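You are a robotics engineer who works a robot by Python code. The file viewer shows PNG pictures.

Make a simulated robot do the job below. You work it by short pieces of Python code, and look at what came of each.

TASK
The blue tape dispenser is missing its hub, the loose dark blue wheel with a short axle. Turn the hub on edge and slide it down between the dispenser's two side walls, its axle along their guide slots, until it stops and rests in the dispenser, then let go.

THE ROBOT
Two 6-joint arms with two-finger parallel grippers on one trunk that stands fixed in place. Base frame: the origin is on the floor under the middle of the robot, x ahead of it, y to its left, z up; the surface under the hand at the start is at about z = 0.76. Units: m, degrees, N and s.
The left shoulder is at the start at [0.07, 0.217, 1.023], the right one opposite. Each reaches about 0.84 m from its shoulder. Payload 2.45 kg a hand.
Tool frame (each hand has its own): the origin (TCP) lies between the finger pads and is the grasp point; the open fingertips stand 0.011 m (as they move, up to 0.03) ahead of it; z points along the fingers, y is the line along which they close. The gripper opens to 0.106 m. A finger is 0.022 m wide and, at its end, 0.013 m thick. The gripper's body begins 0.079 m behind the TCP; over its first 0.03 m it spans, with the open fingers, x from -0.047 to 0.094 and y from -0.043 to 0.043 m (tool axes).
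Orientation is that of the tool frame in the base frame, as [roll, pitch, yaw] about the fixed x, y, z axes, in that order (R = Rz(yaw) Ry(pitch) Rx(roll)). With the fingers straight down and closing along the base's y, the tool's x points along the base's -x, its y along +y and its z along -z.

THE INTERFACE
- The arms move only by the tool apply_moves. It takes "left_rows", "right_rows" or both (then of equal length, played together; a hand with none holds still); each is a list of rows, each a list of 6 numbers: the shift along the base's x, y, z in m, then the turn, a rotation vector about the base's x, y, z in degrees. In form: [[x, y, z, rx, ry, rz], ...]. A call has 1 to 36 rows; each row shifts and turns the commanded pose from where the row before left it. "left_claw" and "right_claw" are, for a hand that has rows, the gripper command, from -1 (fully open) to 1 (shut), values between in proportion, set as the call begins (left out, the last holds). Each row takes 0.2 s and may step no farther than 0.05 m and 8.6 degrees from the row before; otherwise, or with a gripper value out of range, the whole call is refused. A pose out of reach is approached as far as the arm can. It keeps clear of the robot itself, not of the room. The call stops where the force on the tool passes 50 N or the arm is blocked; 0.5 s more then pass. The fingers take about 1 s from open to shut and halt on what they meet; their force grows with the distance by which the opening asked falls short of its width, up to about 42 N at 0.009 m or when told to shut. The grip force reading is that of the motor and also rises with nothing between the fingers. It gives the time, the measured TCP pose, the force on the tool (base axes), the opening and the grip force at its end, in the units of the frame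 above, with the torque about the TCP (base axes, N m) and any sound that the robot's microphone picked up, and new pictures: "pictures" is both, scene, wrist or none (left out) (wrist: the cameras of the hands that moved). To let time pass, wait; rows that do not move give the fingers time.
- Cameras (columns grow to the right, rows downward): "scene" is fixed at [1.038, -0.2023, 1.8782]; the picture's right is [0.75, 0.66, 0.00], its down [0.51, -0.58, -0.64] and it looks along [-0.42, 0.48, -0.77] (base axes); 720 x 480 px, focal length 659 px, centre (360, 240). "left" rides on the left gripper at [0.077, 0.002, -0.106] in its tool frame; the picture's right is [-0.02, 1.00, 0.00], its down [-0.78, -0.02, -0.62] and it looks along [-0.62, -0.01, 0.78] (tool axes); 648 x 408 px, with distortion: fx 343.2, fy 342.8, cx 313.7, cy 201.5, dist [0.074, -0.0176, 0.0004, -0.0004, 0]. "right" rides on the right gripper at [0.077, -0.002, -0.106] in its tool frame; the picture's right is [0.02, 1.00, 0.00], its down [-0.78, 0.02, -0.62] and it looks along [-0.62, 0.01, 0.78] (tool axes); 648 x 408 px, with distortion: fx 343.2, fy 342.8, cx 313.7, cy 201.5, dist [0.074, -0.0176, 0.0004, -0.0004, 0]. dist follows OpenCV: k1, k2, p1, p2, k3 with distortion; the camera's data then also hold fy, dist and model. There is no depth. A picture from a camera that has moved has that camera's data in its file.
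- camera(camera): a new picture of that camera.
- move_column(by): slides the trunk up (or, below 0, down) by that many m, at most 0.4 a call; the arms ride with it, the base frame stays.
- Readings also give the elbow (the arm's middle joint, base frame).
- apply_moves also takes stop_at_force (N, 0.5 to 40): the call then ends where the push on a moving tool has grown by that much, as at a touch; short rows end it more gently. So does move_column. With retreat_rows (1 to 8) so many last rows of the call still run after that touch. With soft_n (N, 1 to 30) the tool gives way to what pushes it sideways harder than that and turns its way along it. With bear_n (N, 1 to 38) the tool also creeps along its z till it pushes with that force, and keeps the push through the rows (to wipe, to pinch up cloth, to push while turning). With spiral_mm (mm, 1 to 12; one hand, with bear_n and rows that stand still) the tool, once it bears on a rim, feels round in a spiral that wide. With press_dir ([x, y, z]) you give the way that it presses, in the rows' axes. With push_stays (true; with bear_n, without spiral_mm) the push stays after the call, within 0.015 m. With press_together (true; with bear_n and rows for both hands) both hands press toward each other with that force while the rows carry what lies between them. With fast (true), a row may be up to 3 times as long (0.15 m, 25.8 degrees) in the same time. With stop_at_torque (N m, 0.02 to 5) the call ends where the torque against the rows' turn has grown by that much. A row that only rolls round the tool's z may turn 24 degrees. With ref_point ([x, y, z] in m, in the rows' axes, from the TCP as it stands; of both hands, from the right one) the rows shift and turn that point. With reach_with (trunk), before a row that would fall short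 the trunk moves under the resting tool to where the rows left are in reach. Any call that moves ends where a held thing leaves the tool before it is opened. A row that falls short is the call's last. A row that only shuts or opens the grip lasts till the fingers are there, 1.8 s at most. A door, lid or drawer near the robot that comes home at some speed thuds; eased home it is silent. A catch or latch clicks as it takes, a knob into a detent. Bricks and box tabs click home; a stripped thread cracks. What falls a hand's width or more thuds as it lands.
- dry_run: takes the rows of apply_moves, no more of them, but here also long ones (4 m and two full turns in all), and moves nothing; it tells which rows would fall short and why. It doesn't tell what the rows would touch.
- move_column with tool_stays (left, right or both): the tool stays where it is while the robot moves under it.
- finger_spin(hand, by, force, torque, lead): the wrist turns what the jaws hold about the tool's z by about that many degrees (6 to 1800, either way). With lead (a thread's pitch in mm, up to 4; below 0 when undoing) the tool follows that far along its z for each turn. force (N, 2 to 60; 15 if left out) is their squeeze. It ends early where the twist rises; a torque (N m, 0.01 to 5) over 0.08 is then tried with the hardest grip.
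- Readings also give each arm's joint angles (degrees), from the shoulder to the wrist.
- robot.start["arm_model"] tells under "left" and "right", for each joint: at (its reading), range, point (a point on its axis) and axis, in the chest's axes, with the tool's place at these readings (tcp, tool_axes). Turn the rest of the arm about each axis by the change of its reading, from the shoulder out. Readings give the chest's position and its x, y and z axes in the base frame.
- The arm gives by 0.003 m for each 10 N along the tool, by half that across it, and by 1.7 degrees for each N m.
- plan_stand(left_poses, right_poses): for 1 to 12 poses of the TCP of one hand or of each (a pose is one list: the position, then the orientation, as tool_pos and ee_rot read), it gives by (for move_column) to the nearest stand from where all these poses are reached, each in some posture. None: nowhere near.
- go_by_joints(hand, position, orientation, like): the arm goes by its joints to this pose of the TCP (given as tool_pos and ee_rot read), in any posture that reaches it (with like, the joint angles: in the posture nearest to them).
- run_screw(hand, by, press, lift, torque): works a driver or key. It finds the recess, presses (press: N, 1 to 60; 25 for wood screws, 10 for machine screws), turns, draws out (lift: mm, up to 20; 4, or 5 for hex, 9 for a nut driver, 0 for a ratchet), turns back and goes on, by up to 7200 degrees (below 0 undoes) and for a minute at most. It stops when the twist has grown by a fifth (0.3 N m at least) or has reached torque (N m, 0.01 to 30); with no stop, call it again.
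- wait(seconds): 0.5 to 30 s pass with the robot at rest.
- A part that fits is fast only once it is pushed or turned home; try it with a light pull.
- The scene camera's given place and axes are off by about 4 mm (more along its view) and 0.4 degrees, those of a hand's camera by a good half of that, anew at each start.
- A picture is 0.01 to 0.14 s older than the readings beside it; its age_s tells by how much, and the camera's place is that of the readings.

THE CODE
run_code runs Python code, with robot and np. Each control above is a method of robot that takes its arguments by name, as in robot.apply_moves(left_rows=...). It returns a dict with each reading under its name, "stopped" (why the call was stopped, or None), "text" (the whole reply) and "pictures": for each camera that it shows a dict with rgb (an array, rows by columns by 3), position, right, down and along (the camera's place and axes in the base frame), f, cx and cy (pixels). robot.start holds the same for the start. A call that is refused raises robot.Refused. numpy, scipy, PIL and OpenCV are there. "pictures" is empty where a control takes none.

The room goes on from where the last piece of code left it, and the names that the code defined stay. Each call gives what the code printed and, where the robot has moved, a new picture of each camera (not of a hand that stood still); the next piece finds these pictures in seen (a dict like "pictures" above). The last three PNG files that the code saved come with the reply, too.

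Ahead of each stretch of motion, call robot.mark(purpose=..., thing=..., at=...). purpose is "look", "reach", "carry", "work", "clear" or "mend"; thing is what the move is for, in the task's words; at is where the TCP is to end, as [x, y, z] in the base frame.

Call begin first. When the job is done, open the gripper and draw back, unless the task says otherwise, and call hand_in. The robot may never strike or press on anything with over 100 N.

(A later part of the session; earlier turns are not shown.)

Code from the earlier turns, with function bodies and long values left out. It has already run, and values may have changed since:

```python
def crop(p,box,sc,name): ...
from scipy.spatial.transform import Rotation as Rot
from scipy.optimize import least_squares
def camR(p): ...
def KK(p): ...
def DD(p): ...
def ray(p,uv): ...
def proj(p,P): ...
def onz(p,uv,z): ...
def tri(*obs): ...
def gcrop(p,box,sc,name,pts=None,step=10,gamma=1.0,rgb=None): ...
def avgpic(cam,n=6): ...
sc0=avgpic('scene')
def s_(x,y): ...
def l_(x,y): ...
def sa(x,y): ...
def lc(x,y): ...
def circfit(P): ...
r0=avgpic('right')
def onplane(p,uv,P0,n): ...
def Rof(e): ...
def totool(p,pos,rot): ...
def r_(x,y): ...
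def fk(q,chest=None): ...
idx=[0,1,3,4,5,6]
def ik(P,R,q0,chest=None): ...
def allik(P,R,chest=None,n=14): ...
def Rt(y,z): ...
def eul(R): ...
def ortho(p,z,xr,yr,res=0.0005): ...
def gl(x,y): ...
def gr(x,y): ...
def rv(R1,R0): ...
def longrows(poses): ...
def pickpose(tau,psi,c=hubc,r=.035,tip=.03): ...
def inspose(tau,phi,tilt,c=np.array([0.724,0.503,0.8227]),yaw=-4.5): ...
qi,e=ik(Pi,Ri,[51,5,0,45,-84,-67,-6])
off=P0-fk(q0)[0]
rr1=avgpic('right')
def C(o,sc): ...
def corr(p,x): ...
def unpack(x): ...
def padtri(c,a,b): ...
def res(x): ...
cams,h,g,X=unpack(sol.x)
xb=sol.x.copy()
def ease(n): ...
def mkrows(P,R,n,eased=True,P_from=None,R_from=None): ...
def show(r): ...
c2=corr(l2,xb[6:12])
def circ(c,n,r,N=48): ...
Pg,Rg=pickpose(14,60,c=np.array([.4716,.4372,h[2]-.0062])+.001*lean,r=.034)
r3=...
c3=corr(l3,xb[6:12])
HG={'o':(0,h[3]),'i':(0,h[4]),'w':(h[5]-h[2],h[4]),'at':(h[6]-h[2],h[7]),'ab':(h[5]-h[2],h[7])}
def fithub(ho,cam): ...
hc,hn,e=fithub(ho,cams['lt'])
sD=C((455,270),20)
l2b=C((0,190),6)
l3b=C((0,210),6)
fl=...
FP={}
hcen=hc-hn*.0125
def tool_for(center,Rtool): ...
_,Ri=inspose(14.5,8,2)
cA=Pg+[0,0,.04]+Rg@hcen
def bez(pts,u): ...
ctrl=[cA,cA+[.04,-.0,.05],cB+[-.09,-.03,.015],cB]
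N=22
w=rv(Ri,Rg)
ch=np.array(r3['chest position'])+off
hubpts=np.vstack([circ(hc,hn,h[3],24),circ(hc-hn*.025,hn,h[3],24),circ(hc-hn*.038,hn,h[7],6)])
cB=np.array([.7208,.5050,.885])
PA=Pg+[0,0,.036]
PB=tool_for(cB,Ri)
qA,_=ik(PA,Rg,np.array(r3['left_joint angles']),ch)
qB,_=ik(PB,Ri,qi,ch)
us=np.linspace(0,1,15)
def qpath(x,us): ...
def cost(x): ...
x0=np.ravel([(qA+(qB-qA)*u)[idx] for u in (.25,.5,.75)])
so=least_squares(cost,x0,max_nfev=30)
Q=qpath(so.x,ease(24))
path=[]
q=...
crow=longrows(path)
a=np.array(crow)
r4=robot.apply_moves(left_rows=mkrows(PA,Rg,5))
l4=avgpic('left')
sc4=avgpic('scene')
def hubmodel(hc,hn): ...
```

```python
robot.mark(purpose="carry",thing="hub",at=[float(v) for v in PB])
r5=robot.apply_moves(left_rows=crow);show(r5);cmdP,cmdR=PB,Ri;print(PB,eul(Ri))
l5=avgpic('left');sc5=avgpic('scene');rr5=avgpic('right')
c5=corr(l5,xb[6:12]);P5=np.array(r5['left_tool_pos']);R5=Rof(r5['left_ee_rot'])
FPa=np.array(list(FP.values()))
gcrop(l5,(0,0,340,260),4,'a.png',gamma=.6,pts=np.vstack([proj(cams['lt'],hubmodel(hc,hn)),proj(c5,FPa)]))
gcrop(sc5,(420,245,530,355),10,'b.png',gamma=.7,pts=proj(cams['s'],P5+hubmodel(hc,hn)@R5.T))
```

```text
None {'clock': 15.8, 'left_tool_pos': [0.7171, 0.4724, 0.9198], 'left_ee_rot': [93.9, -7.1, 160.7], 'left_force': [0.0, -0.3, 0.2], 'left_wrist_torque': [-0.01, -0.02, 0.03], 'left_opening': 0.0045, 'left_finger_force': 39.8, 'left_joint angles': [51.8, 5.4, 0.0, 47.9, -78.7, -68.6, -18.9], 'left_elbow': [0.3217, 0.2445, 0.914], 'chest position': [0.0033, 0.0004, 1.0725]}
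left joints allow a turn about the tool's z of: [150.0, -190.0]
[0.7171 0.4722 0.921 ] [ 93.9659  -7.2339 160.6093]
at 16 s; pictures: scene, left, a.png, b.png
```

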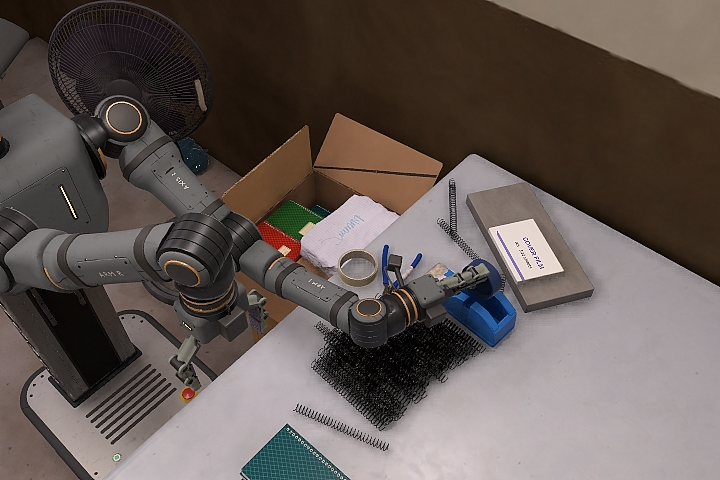

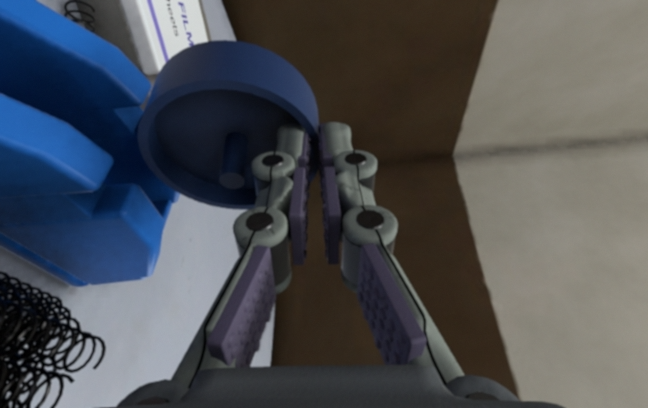

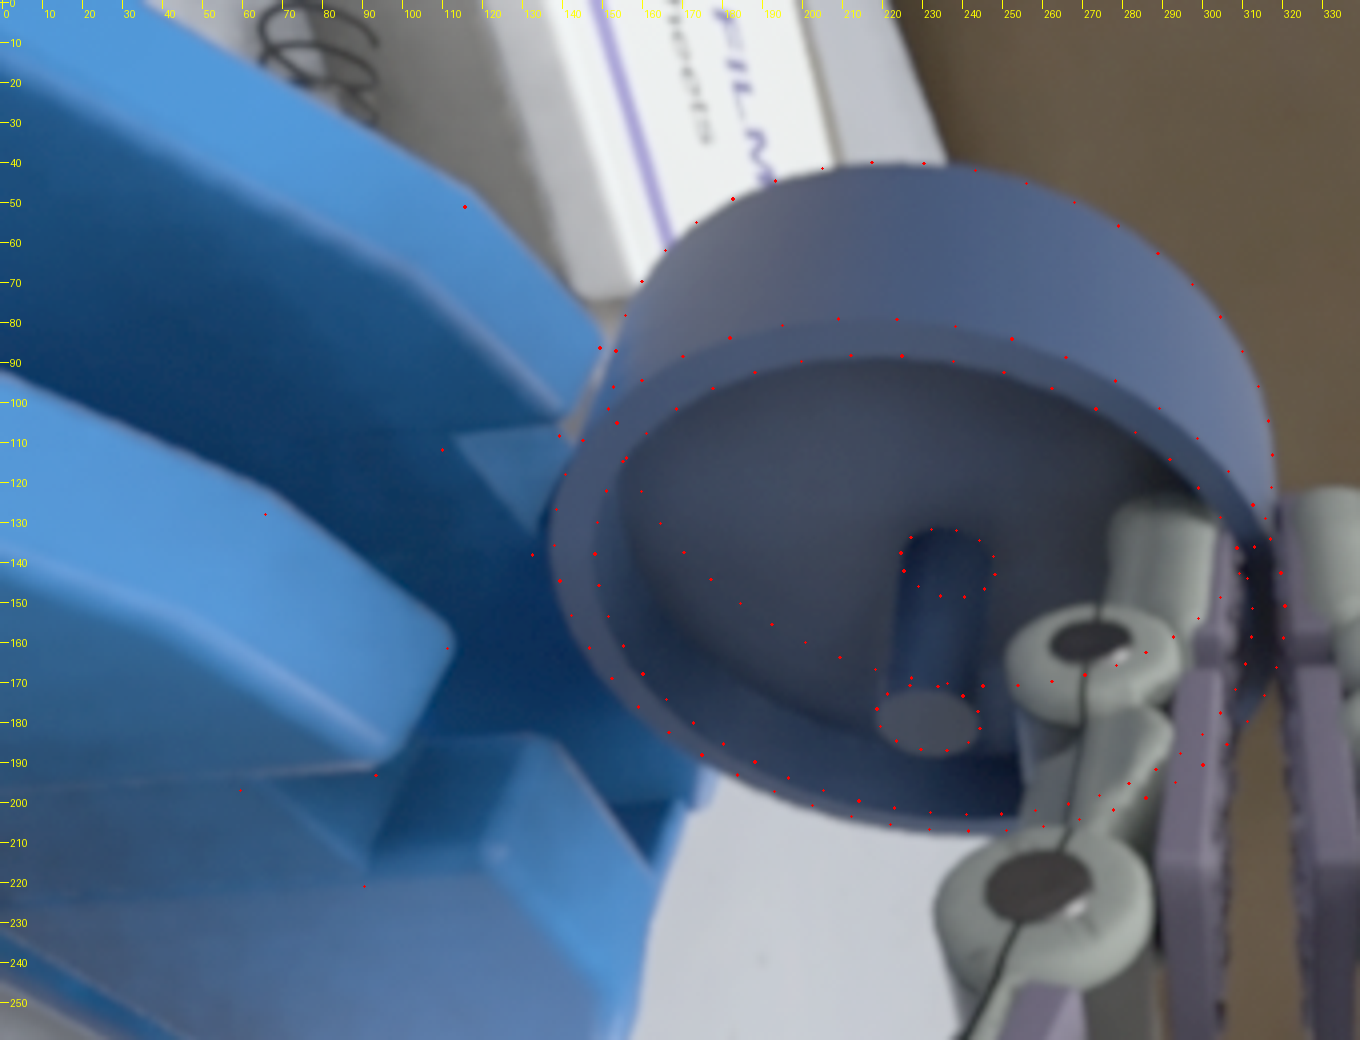

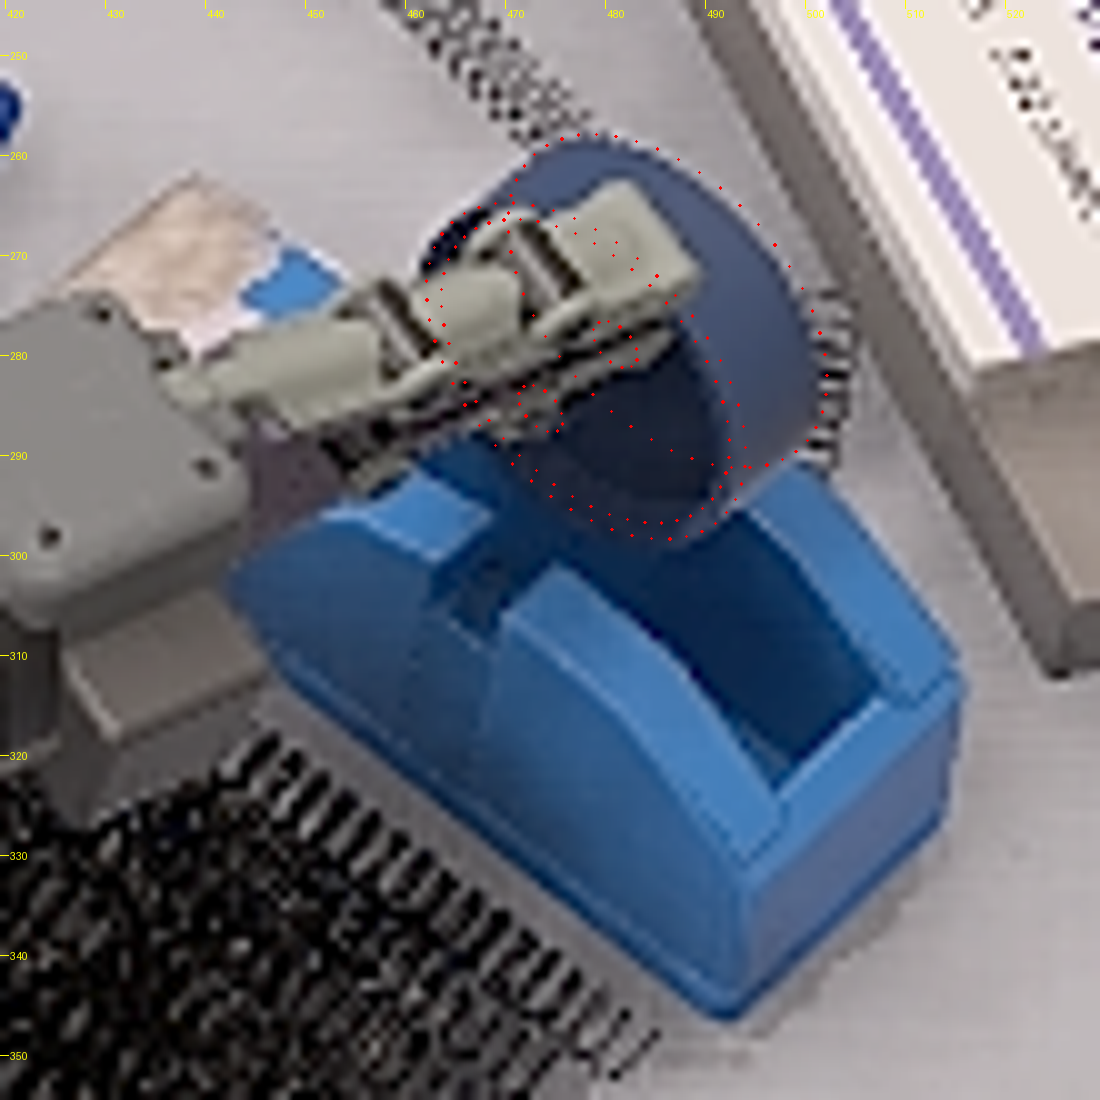

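```python
l5a=C((0,0),4)
def tobase(ct,P,R):
    q=dict(ct);q['position']=P+R@ct['position']
    for k in('right','down','along'): q[k]=R@ct[k]
    return q
c5t=tobase(cams['lt'],P5,R5);print(c5t['position']-c5['position'],rv(camR(c5t),camR(c5)))
cams['l5']=c5t
for k,q in {'Fff':(452,435),'Ffr':(536,537),'Fnf':(258,780),'Fnr':(368,876)}.items():
    fl[k]['l5']=l5a(*q);print(k,tri((cams['s'],fl[k]['s']),(c5t,l5a(*q))),tri((cams['s'],fl[k]['s']),(c5,l5a(*q)))[0],FP[k])
def dpts(x):
    cx,cy,zf,yaw,w,gp,th=x[:7];Rz=Rot.from_euler('z',yaw,degrees=True).as_matrix()
    L={'Fff':[-w/2,gp/2,0],'Ffr':[w/2,gp/2,0],'Fnf':[-w/2,-gp/2-th,0],'Fnr':[w/2,-gp/2-th,0]}
    return {k:np.array([cx,cy,zf])+Rz@np.array(v) for k,v in L.items()}
def rs(x):
    D=dpts(x);o=[[(x[5]-.034)/.0007,(x[6]-.0175)/.0007,(x[3]+4.4)/.7],x[7:9]/.6]
    for k in D:
        o.append((proj(c5t,D[k])[0]-fl[k]['l5'])/1.);o.append((proj(cams['s'],D[k])[0]-fl[k]['s']+x[7:9])/.3)
    return np.concatenate(o)
sd=least_squares(rs,[.7208,.505,.8214,-4.4,.017,.034,.0175,0,0],x_scale=[1e-3]*3+[1]+[1e-3]*3+[1,1]);xd=sd.x;print(xd,sd.fun)
Rd=Rot.from_euler('z',xd[3],degrees=True).as_matrix();cd=xd[:3]
print('hub centre in disp frame',Rd.T@(P5+R5@hcen-cd),'axis',Rd.T@R5@hn)
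print('near outer profile',[(Rd.T@(onplane(c5t,l5a(*q),cd+Rd@[0,-xd[5]/2-xd[6],0],Rd[:,1])-cd)).round(4) for q in [(0,545),(175,615),(398,762),(495,870),(610,980)]])
print('far inner profile',[(Rd.T@(onplane(c5t,l5a(*q),cd+Rd@[0,xd[5]/2,0],Rd[:,1])-cd)).round(4) for q in [(0,62),(405,275),(568,422)]])
gcrop(l5,(0,250,140,408),7,'a.png',gamma=.6)
gcrop(rr5,(440,0,648,200),5,'b.png',gamma=.6)
```

```text
[ 0.0013 -0.0007  0.0003] [-0.0064 -0.0393  0.3161]
Fff (array([0.7134, 0.5227, 0.8226]), [array([ 0.2, -0.5]), array([-1.4,  1.7])]) [0.7132 0.5233 0.8218] [0.7135 0.5225 0.8213]
Ffr (array([0.7303, 0.5224, 0.8221]), [array([ 0.2, -0.6]), array([-1.4,  1.8])]) [0.73   0.523  0.8213] [0.7306 0.5215 0.8218]
Fnf (array([0.7101, 0.4714, 0.8228]), [array([ 0.3, -0.5]), array([-2.4,  2.1])]) [0.7097 0.4721 0.8217] [0.7096 0.4718 0.8211]
Fnr (array([0.7268, 0.4705, 0.822 ]), [array([ 0.2, -0.3]), array([-1.5,  1.4])]) [0.7265 0.4711 0.821 ] [0.7266 0.4705 0.8214]
[ 0.7206  0.5063  0.8229 -3.9237  0.0165  0.0341  0.0176 -0.4153  0.8593] [ 0.1612  0.1612  0.6805 -0.6921  1.4321  0.3529  0.147   0.5986 -0.2944 -0.0485  0.7636 -0.5658 -0.4333 -1.1382  0.0553  0.5318  0.1893  0.6782
 -0.3681 -0.2186 -0.1777]
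hub centre in disp frame [ 0.0003 -0.0011  0.0608] axis [ 0.0017 -0.9976  0.0696]
near outer profile [array([-0.0381, -0.0347,  0.0031]), array([-0.0295, -0.0347,  0.0103]), array([-0.0091, -0.0347,  0.0154]), array([ 0.0091, -0.0347,  0.0133]), array([ 0.0328, -0.0347,  0.0128])]
far inner profile [array([-0.0522,  0.0171, -0.0143]), array([-0.0281,  0.0171,  0.0082]), array([-0.0085,  0.0171,  0.0145])]
at 16 s; pictures: a.png, b.png
```

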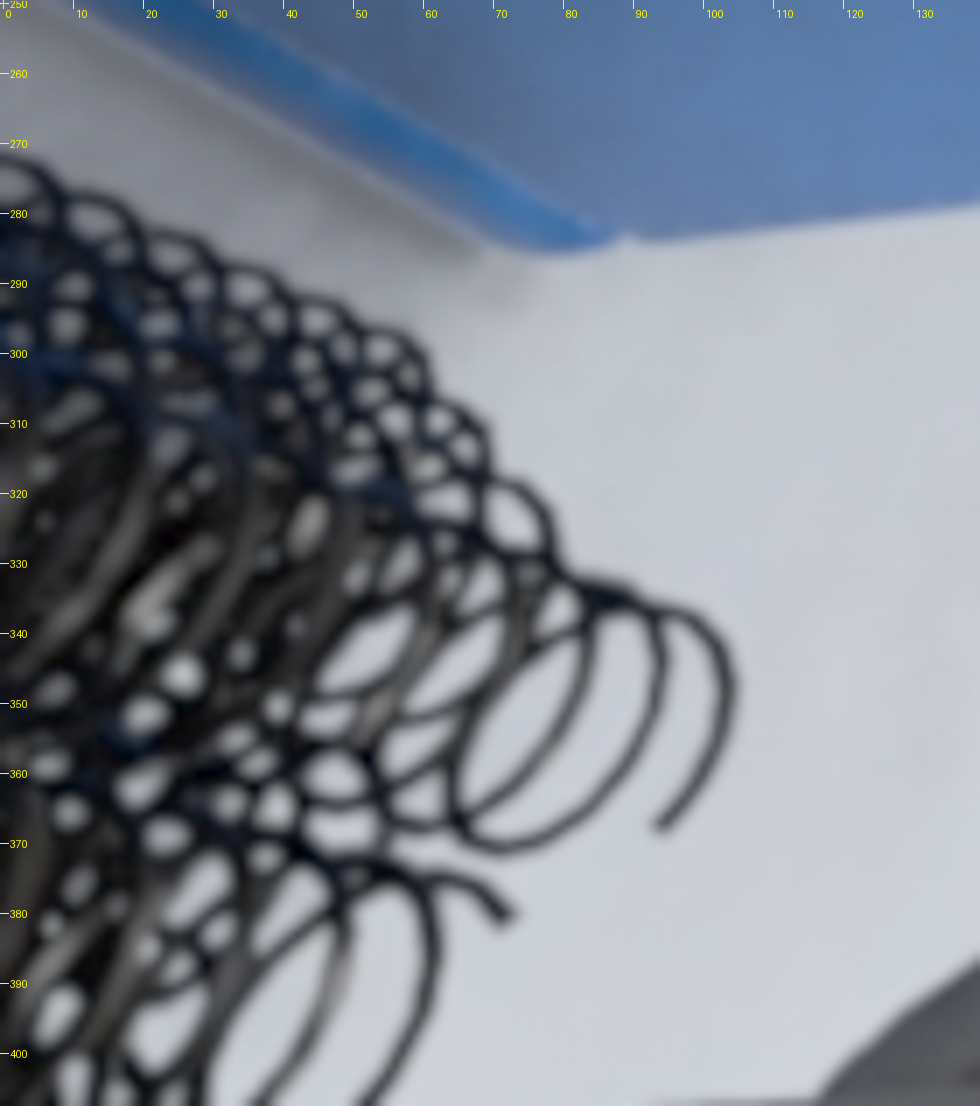

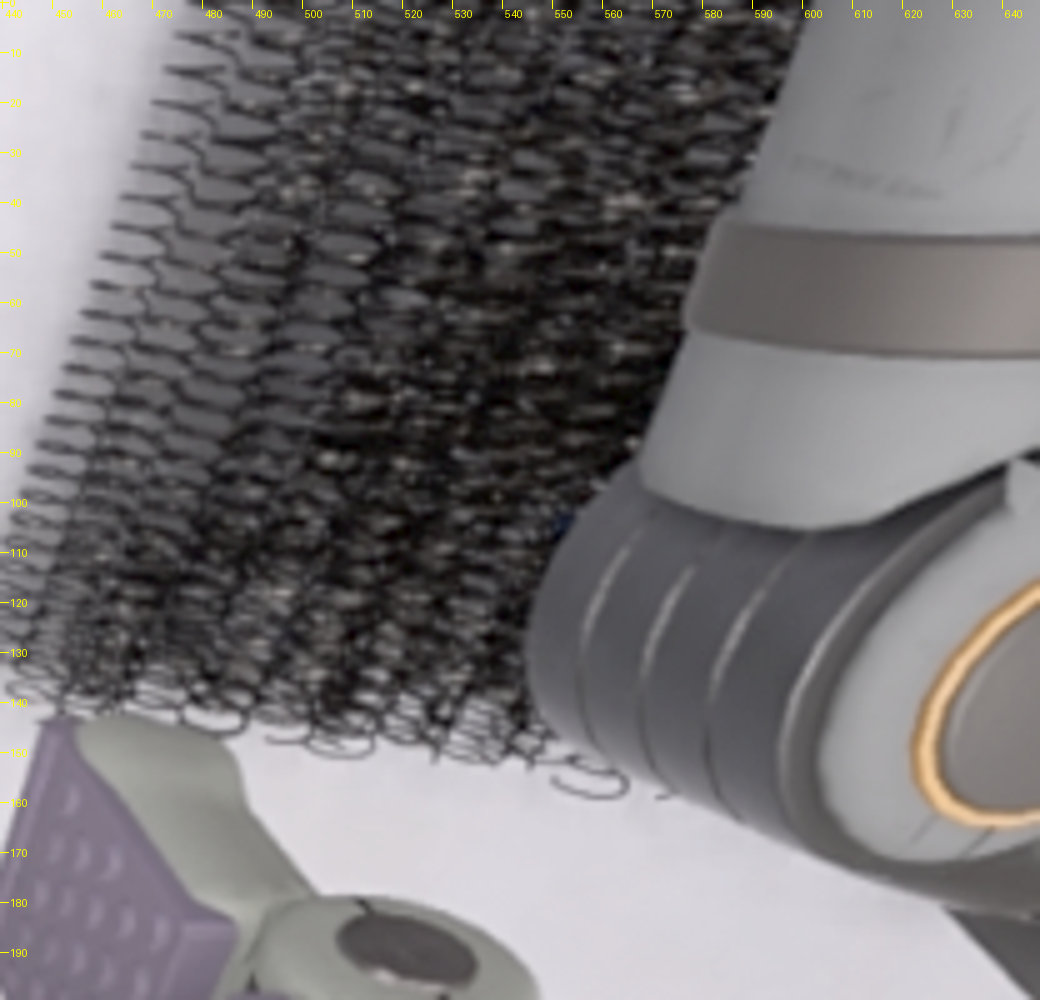

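```python
print(tri((c5t,(93.8,367.5)),(rr1,(617,169.3))))
print(tri((c5t,(103.5,351)),(rr1,(622.5,171)),(cams['l0'],(279,270.5))))
print(tri((c5t,(103.5,351)),(cams['l0'],(279,270.5))))
body=np.array([[sx*.02,-.043,z] for sx in(1,-1) for z in(-.082,-.135)])
kn=np.array([[x,-.0152-.0075*np.cos(a),.001+.0075*np.sin(a)] for x in np.linspace(-.012,.012,9) for a in np.radians(np.arange(-60,61,15))]+[[x,-.0155,z] for x in np.linspace(-.011,.011,5) for z in (.01,.016,.022)])
def walltop(x): return np.where(x<-.0083,np.interp(x,[-.0381,-.0295,-.009],[.002,.009,.0148]),np.where(x>.0083,.014,0))
def seat(dt,dy=0.):
    R=Rot.from_rotvec(Rd[:,0]*dt,degrees=True).as_matrix()@Ri;n=R@hn
    c=cd+Rd@[0,dy,h[7]+.0255*abs(n[2])];return c-R@hcen,R
for dt in (0,1,2):
    P,R=seat(dt);K=(P+kn@R.T-cd)@Rd;m=(K[:,1]>-.0347)&(K[:,1]<-.017)
    Hh=(P+hubpts[:48]@R.T-cd)@Rd;mm=Hh[:,2]<.014
    print(dt,P,'tilt',np.degrees(np.arcsin((R@hn)[2])),'body',(P+body@R.T)[:,2],'knuckle',(K[m,2]-walltop(K[m,0])).min(),'hub y',Hh[mm,1].min(),Hh[mm,1].max(),fk(ik(P,R,qB,ch)[0],ch)[2][3:6,2])
print(P+body@R.T)
```

```text
(array([0.761 , 0.4174, 0.8151]), [array([-10.7,   3.6]), array([1.8, 2.5])])
(array([0.7619, 0.4232, 0.8175]), [array([-8. ,  4.9]), array([2.1, 2.5]), array([ 0.2, -0.7])])
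(array([0.7551, 0.4239, 0.8253]), [array([-1. , -0.2]), array([-0. ,  0.2])])
0 [0.7169 0.4735 0.8659] tilt 4.017795752261151 body [0.8315 0.8351 0.8264 0.8301] knuckle 0.006651064044326475 hub y -0.015047495315800501 0.012524431852540796 [0.91   0.8805 0.8808]
1 [0.7169 0.4729 0.8649] tilt 3.01779585716893 body [0.8291 0.8319 0.8239 0.8267] knuckle 0.005692488326355001 hub y -0.014419811748274117 0.012528296187510814 [0.9106 0.8794 0.8761]
2 [0.7169 0.4723 0.8638] tilt 2.0177959618838104 body [0.8268 0.8287 0.8214 0.8233] knuckle 0.004697461286445321 hub y -0.013787735766401316 0.012528344282097795 [0.9114 0.8785 0.8714]
[[0.6657 0.4017 0.8268]
 [0.6485 0.3516 0.8287]
 [0.7031 0.3887 0.8214]
 [0.686  0.3386 0.8233]]
at 16 s; pictures: none, as the robot has not moved
```

```python
Ps,Rs=seat(0,dy=.0007)
robot.mark(purpose="carry",thing="hub",at=[float(v) for v in Ps])
tgt=Ps+[0,0,.017]
r6=robot.apply_moves(left_rows=mkrows(tgt,Rs,8,eased=False),stop_at_force=3);show(r6);print(tgt)
if r6['stopped'] is None: cmdP,cmdR=tgt,Rs
l6=avgpic('left');sc6=avgpic('scene')
c6=corr(l6,xb[6:12]);P6=np.array(r6['left_tool_pos']);R6=Rof(r6['left_ee_rot']);c6t=tobase(cams['lt'],P6,R6)
print('hub centre in disp frame',Rd.T@(P6+R6@hcen-cd),'axis',Rd.T@R6@hn)
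DP=np.array(list(dpts(xd).values()))
gcrop(l6,(60,20,340,260),5,'a.png',gamma=.6,pts=np.vstack([proj(cams['lt'],hubmodel(hc,hn)[:120]),proj(c6t,DP)]))
gcrop(sc6,(420,245,530,355),10,'b.png',gamma=.7)
gcrop(l6,(50,250,190,408),7,'c.png',gamma=.6)
```

```text
stopped in row 4 (left hand): the force on the tool changed by as much as was asked; the commanded pose now lies on the row's line, as far along as the tool got {'clock': 17.2, 'left_tool_pos': [0.7169, 0.4733, 0.9086], 'left_ee_rot': [93.9, -7.2, 160.6], 'left_force': [0.3, 0.5, 1.1], 'left_wrist_torque': [0.06, -0.03, 0.01], 'left_opening': 0.0045, 'left_finger_force': 39.5, 'left_joint angles': [51.8, 5.4, 0.0, 45.8, -79.5, -68.2, -16.9], 'left_elbow': [0.3204, 0.2442, 0.9131], 'chest position': [0.0031, 0.0004, 1.0725]}
left joints allow a turn about the tool's z of: [150.0, -180.0]
stopped in row 4 (left hand): the force on the tool changed by as much as was asked; the commanded pose now lies on the row's line, as far along as the tool got
[0.717  0.4742 0.8829]
hub centre in disp frame [ 0.     -0.0002  0.0496] axis [ 0.0001 -0.9976  0.0691]
at 17 s; pictures: scene, left, a.png, b.png, c.png
```

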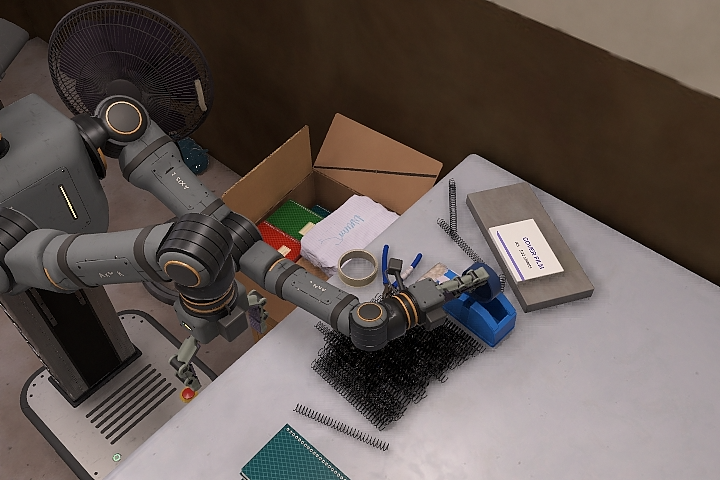

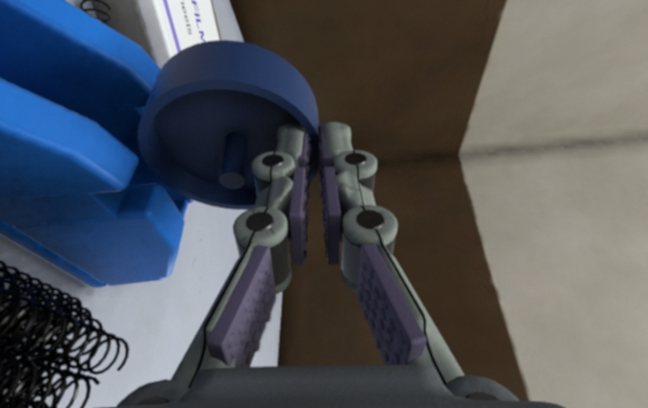

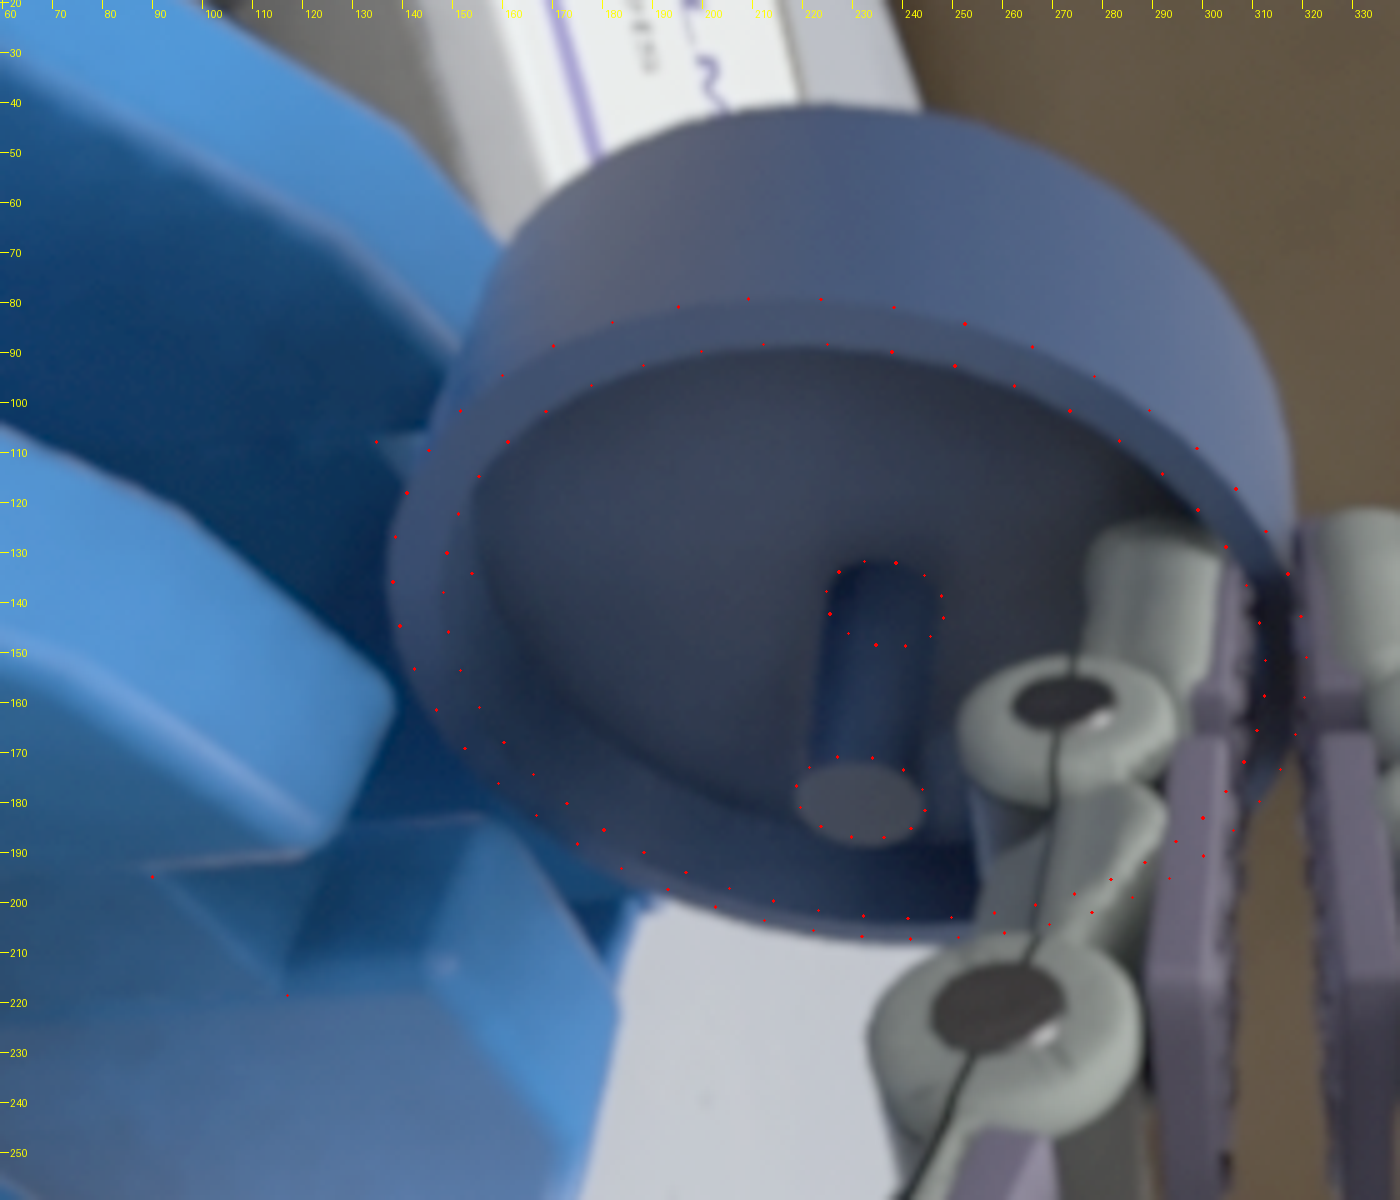

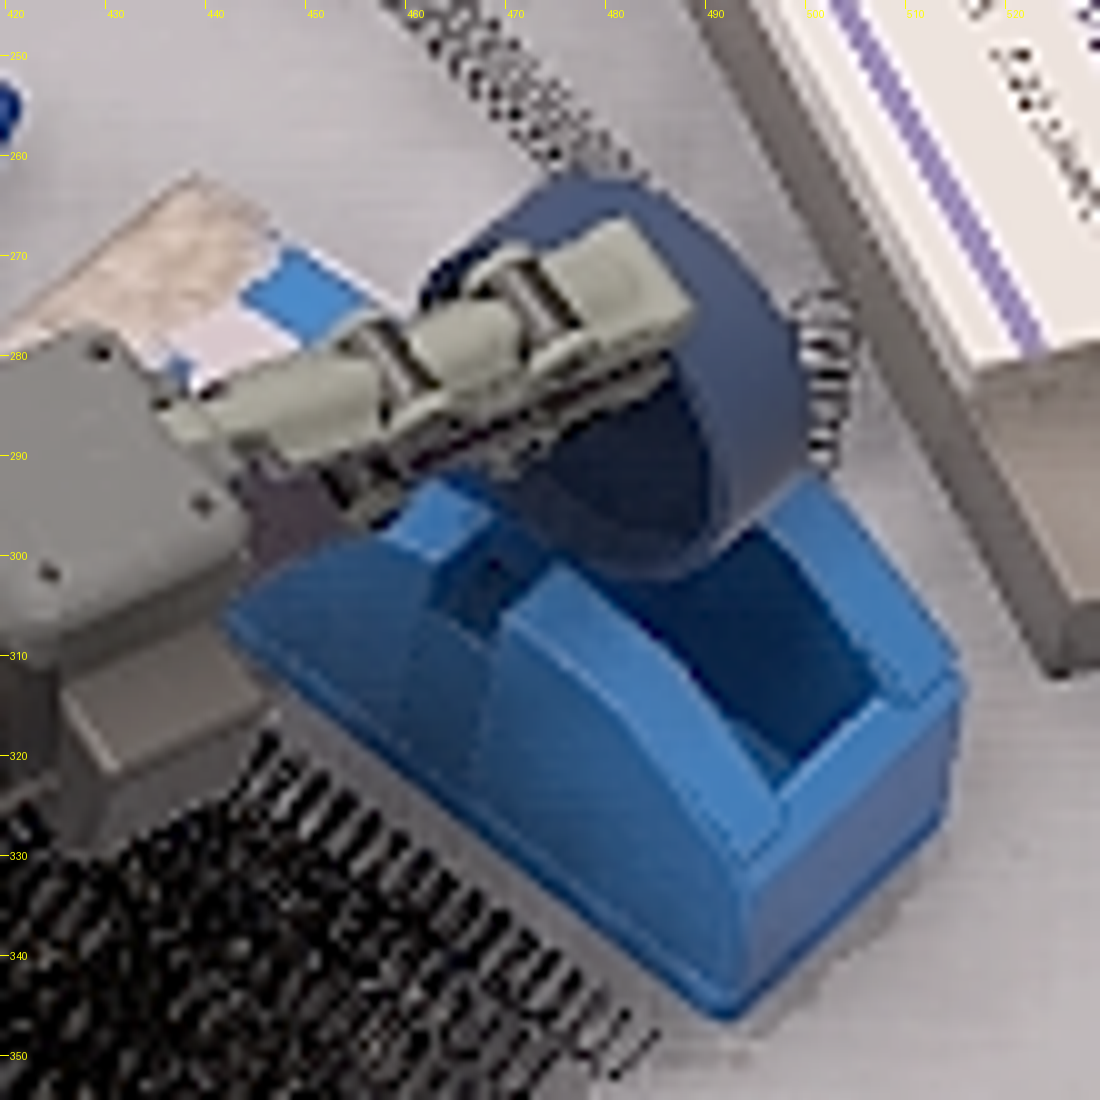

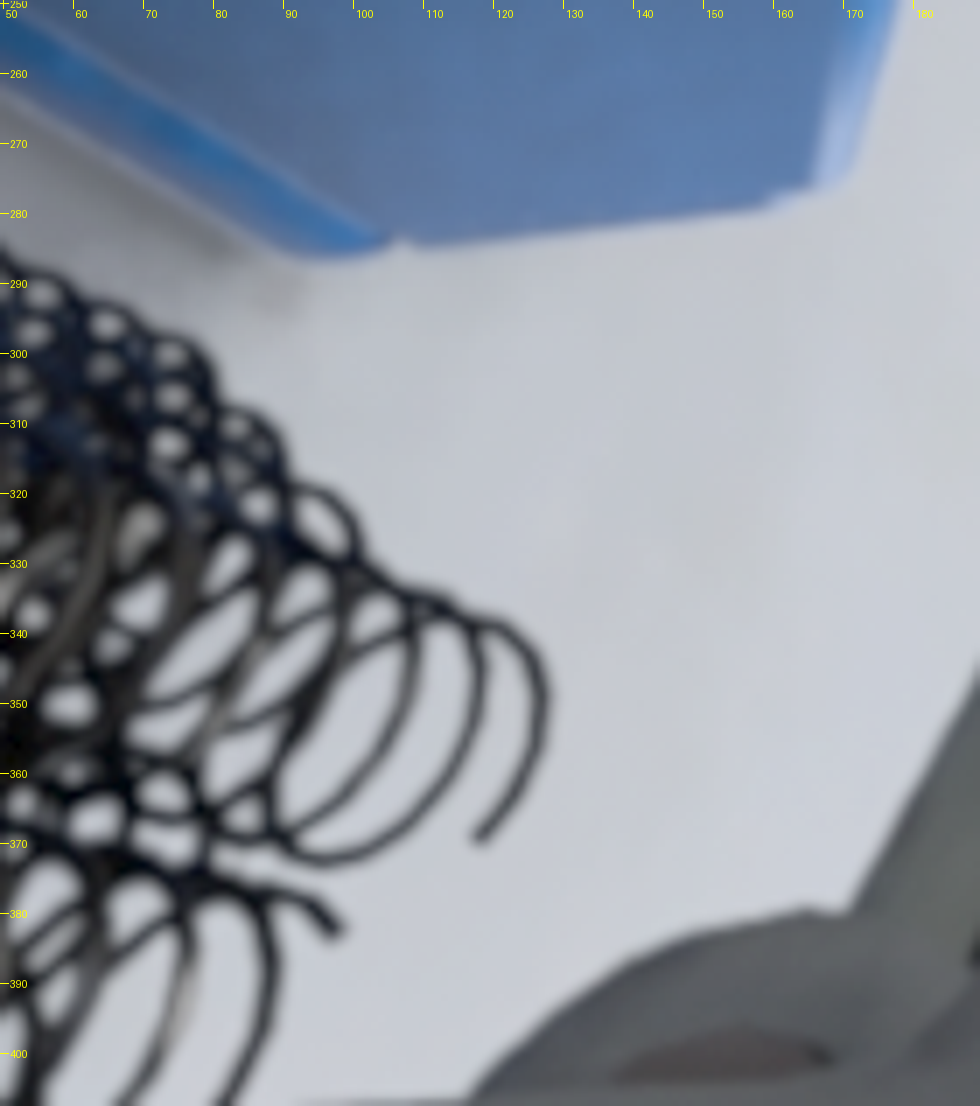

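```python
rw=robot.wait(seconds=0.6);show(rw)
l6a=C((60,20),5)
def ind(c,uv,ax,val):
    e=np.zeros(3);e[ax]=val;return (Rd.T@(onplane(c,uv,cd+Rd@e,Rd[:,ax])-cd)).round(4)
print('rear face',[ind(c6t,l6a(*q),0,xd[4]/2) for q in [(335,825),(480,815),(288,995),(430,993)]])
print('front face',[ind(c6t,l6a(*q),0,-xd[4]/2) for q in [(160,872),(320,850),(396,700),(375,440),(425,433)]])
print('coil',tri((c5t,(93.8,367.5)),(c6t,(118,369.5))))
gcrop(l6,(80,90,210,240),8,'a.png',gamma=.5)
a=sc6['rgb'].astype(float);gcrop(sc6,(455,275,525,345),15,'b.png',gamma=.55)
d=np.abs(sc6['rgb'].astype(float)-sc0['rgb'])*3;gcrop(sc6,(300,230,540,440),4,'c.png',rgb=d)
```

```text
None {'clock': 17.8, 'left_tool_pos': [0.717, 0.4731, 0.9087], 'left_ee_rot': [94.0, -7.1, 160.6], 'left_force': [-1.2, -0.4, 0.7], 'left_mean force': [-0.12, 0.15, 0.29], 'left_wrist_torque': [0.04, 0.02, 0.02], 'left_opening': 0.0045, 'left_finger_force': 39.7, 'left_joint angles': [51.8, 5.4, 0.0, 45.8, -79.5, -68.2, -16.8], 'left_elbow': [0.3204, 0.2442, 0.9131], 'chest position': [0.0031, 0.0004, 1.0725]}
rear face [array([ 0.0082, -0.0159, -0.0028]), array([ 0.0082, -0.0161,  0.0112]), array([ 0.0082, -0.0347,  0.    ]), array([ 0.0082, -0.0356,  0.0129])]
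front face [array([-0.0082, -0.0342,  0.0004]), array([-0.0082, -0.0334,  0.013 ]), array([-0.0082, -0.0178,  0.0138]), array([-0.0082,  0.0174, -0.0003]), array([-0.0082,  0.0177,  0.0046])]
coil (array([0.7661, 0.4192, 0.8153]), [array([-0.1,  0.3]), array([ 0.1, -0.3])])
at 18 s; pictures: scene, a.png, b.png, c.png
```

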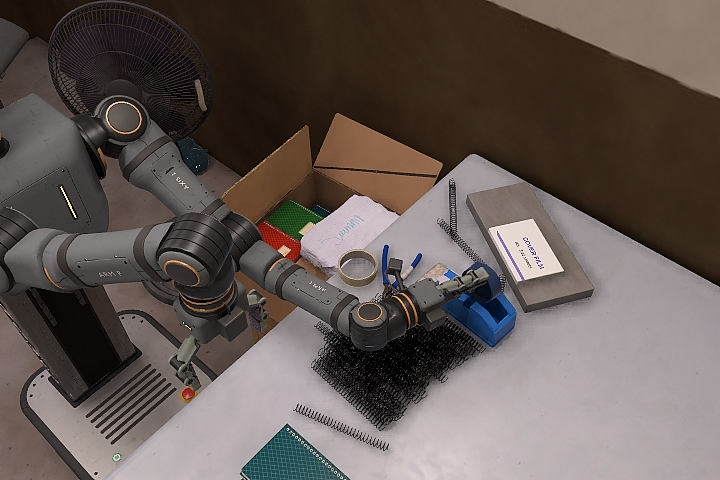

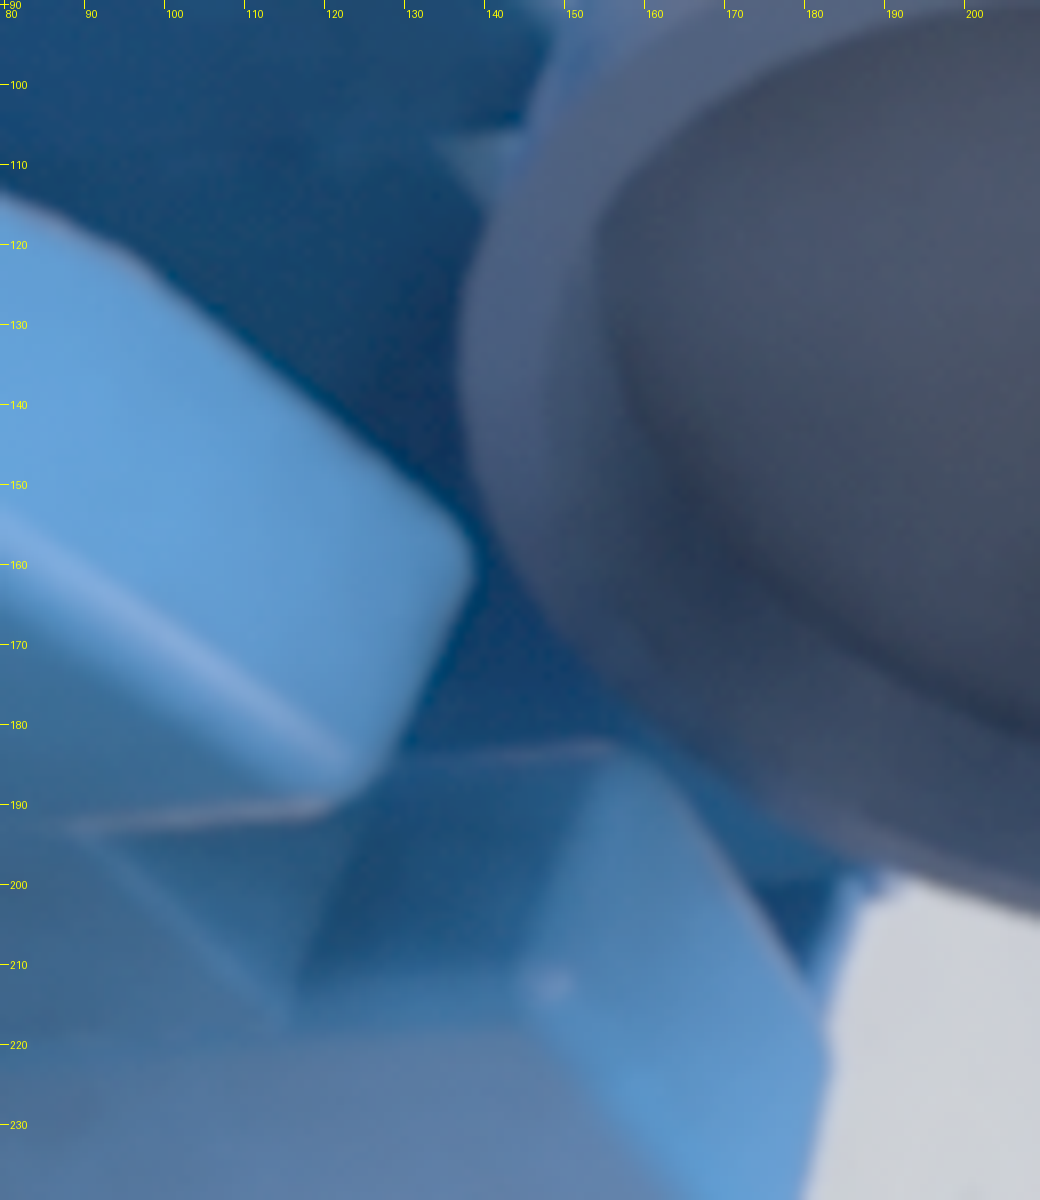

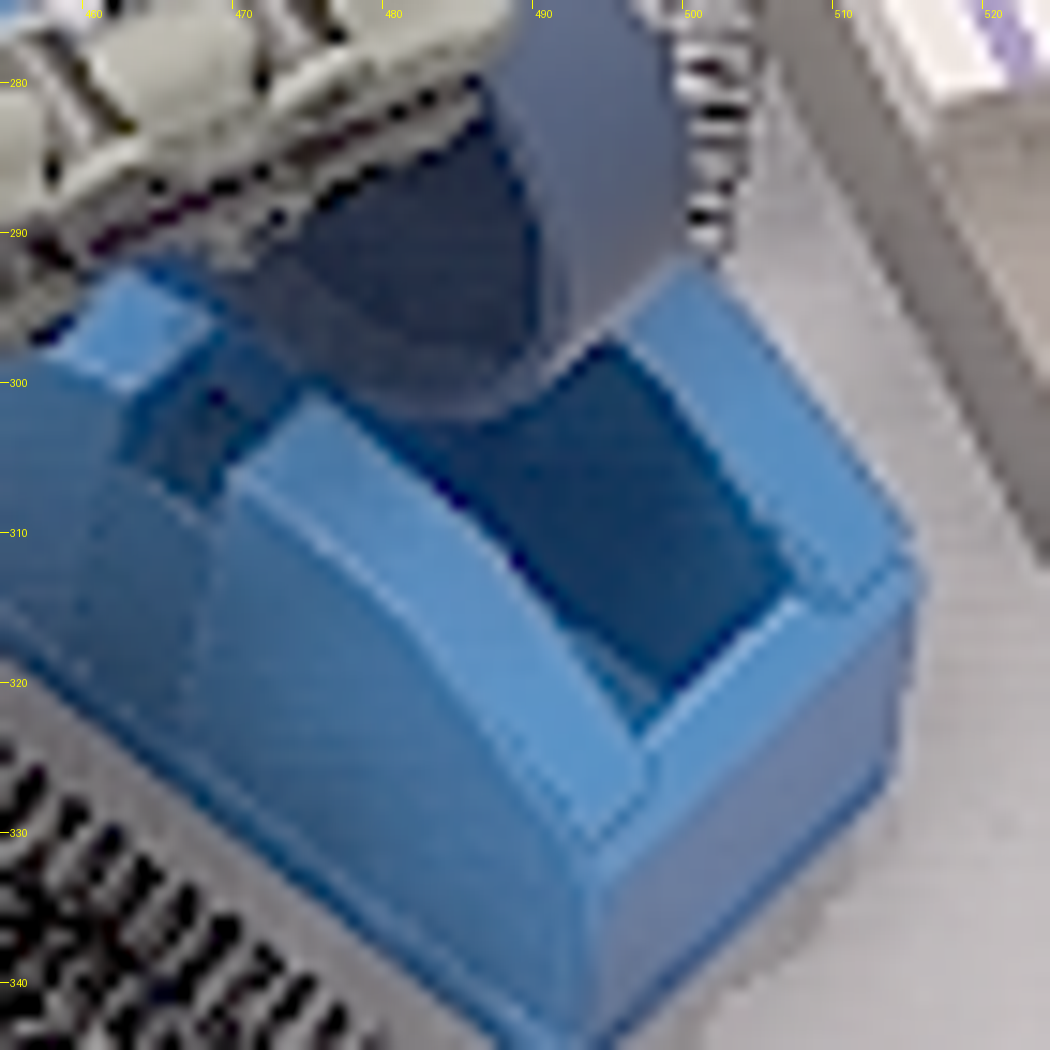

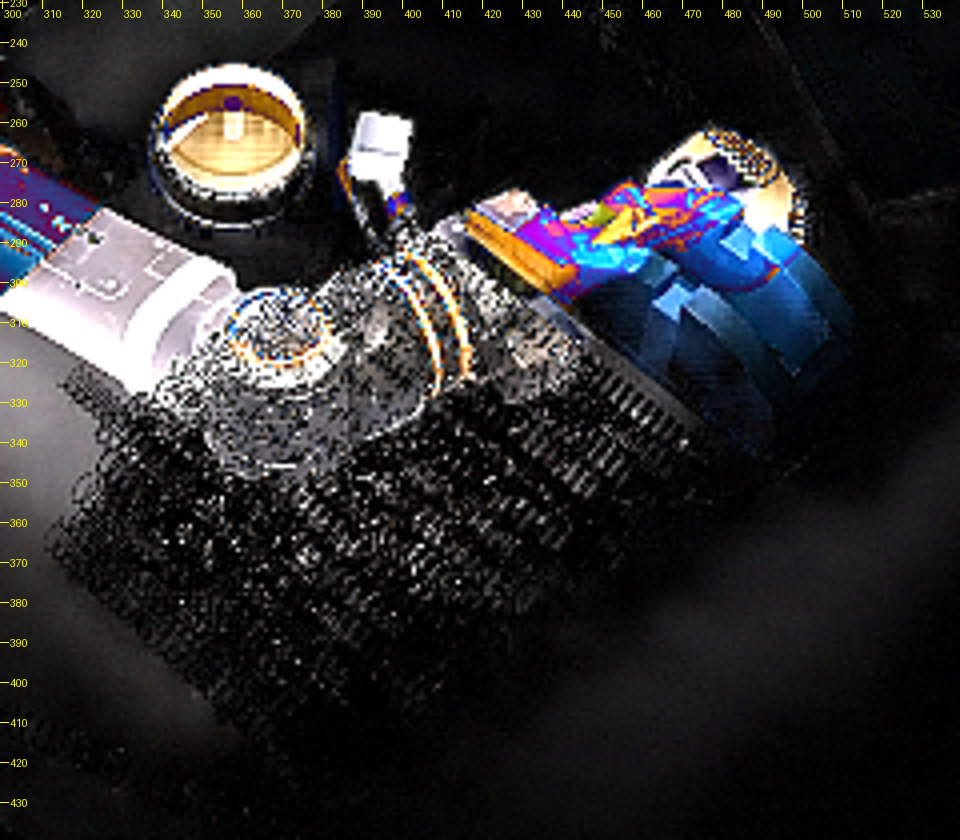

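```python
cmdP,cmdR=np.array([0.717,0.4731,0.9087]),Ri
Ps,Rs=seat(1,dy=.0016)
robot.mark(purpose="carry",thing="hub",at=[float(v) for v in Ps])
cnow=cmdP+cmdR@hcen
Pm=cnow+Rd@[0,.0022,0]-Rs@hcen
tgt=Ps+[0,0,.017]
rows=mkrows(Pm,Rs,2,eased=False)+mkrows(tgt,Rs,7,P_from=Pm,R_from=Rs)
r7=robot.apply_moves(left_rows=rows,stop_at_force=3);show(r7);print(tgt)
if r7['stopped'] is None: cmdP,cmdR=tgt,Rs
l7=avgpic('left');sc7=avgpic('scene')
P7=np.array(r7['left_tool_pos']);R7=Rof(r7['left_ee_rot']);c7t=tobase(cams['lt'],P7,R7)
print('hub centre in disp frame',Rd.T@(P7+R7@hcen-cd),'axis',Rd.T@R7@hn)
gcrop(l7,(60,20,340,260),5,'a.png',gamma=.6,pts=np.vstack([proj(cams['lt'],hubmodel(hc,hn)[:120]),proj(c7t,DP)]))
gcrop(sc7,(420,245,530,355),10,'b.png',gamma=.7)
gcrop(l7,(70,250,210,408),7,'c.png',gamma=.6)
```

```text
stopped in row 9 (left hand): the held thing left the tool; the commanded pose is now the measured one {'clock': 20.0, 'left_tool_pos': [0.7165, 0.4752, 0.8834], 'left_ee_rot': [93.1, -7.7, 160.7], 'left_force': [-0.5, -0.6, 0.1], 'left_wrist_torque': [0.03, 0.01, -0.03], 'left_opening': 0.0, 'left_finger_force': 35.0, 'left_joint angles': [51.7, 5.3, 0.0, 41.0, -82.4, -67.4, -11.9], 'left_elbow': [0.322, 0.2464, 0.9118], 'chest position': [0.0032, 0.0004, 1.0725]}
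left joints allow a turn about the tool's z of: [160.0, -180.0]
stopped in row 9 (left hand): the held thing left the tool; the commanded pose is now the measured one
[0.717  0.4745 0.8819]
hub centre in disp frame [-0.0007  0.0023  0.025 ] axis [ 0.0003 -0.9986  0.0535]
at 20 s; pictures: scene, left, a.png, b.png, c.png
```

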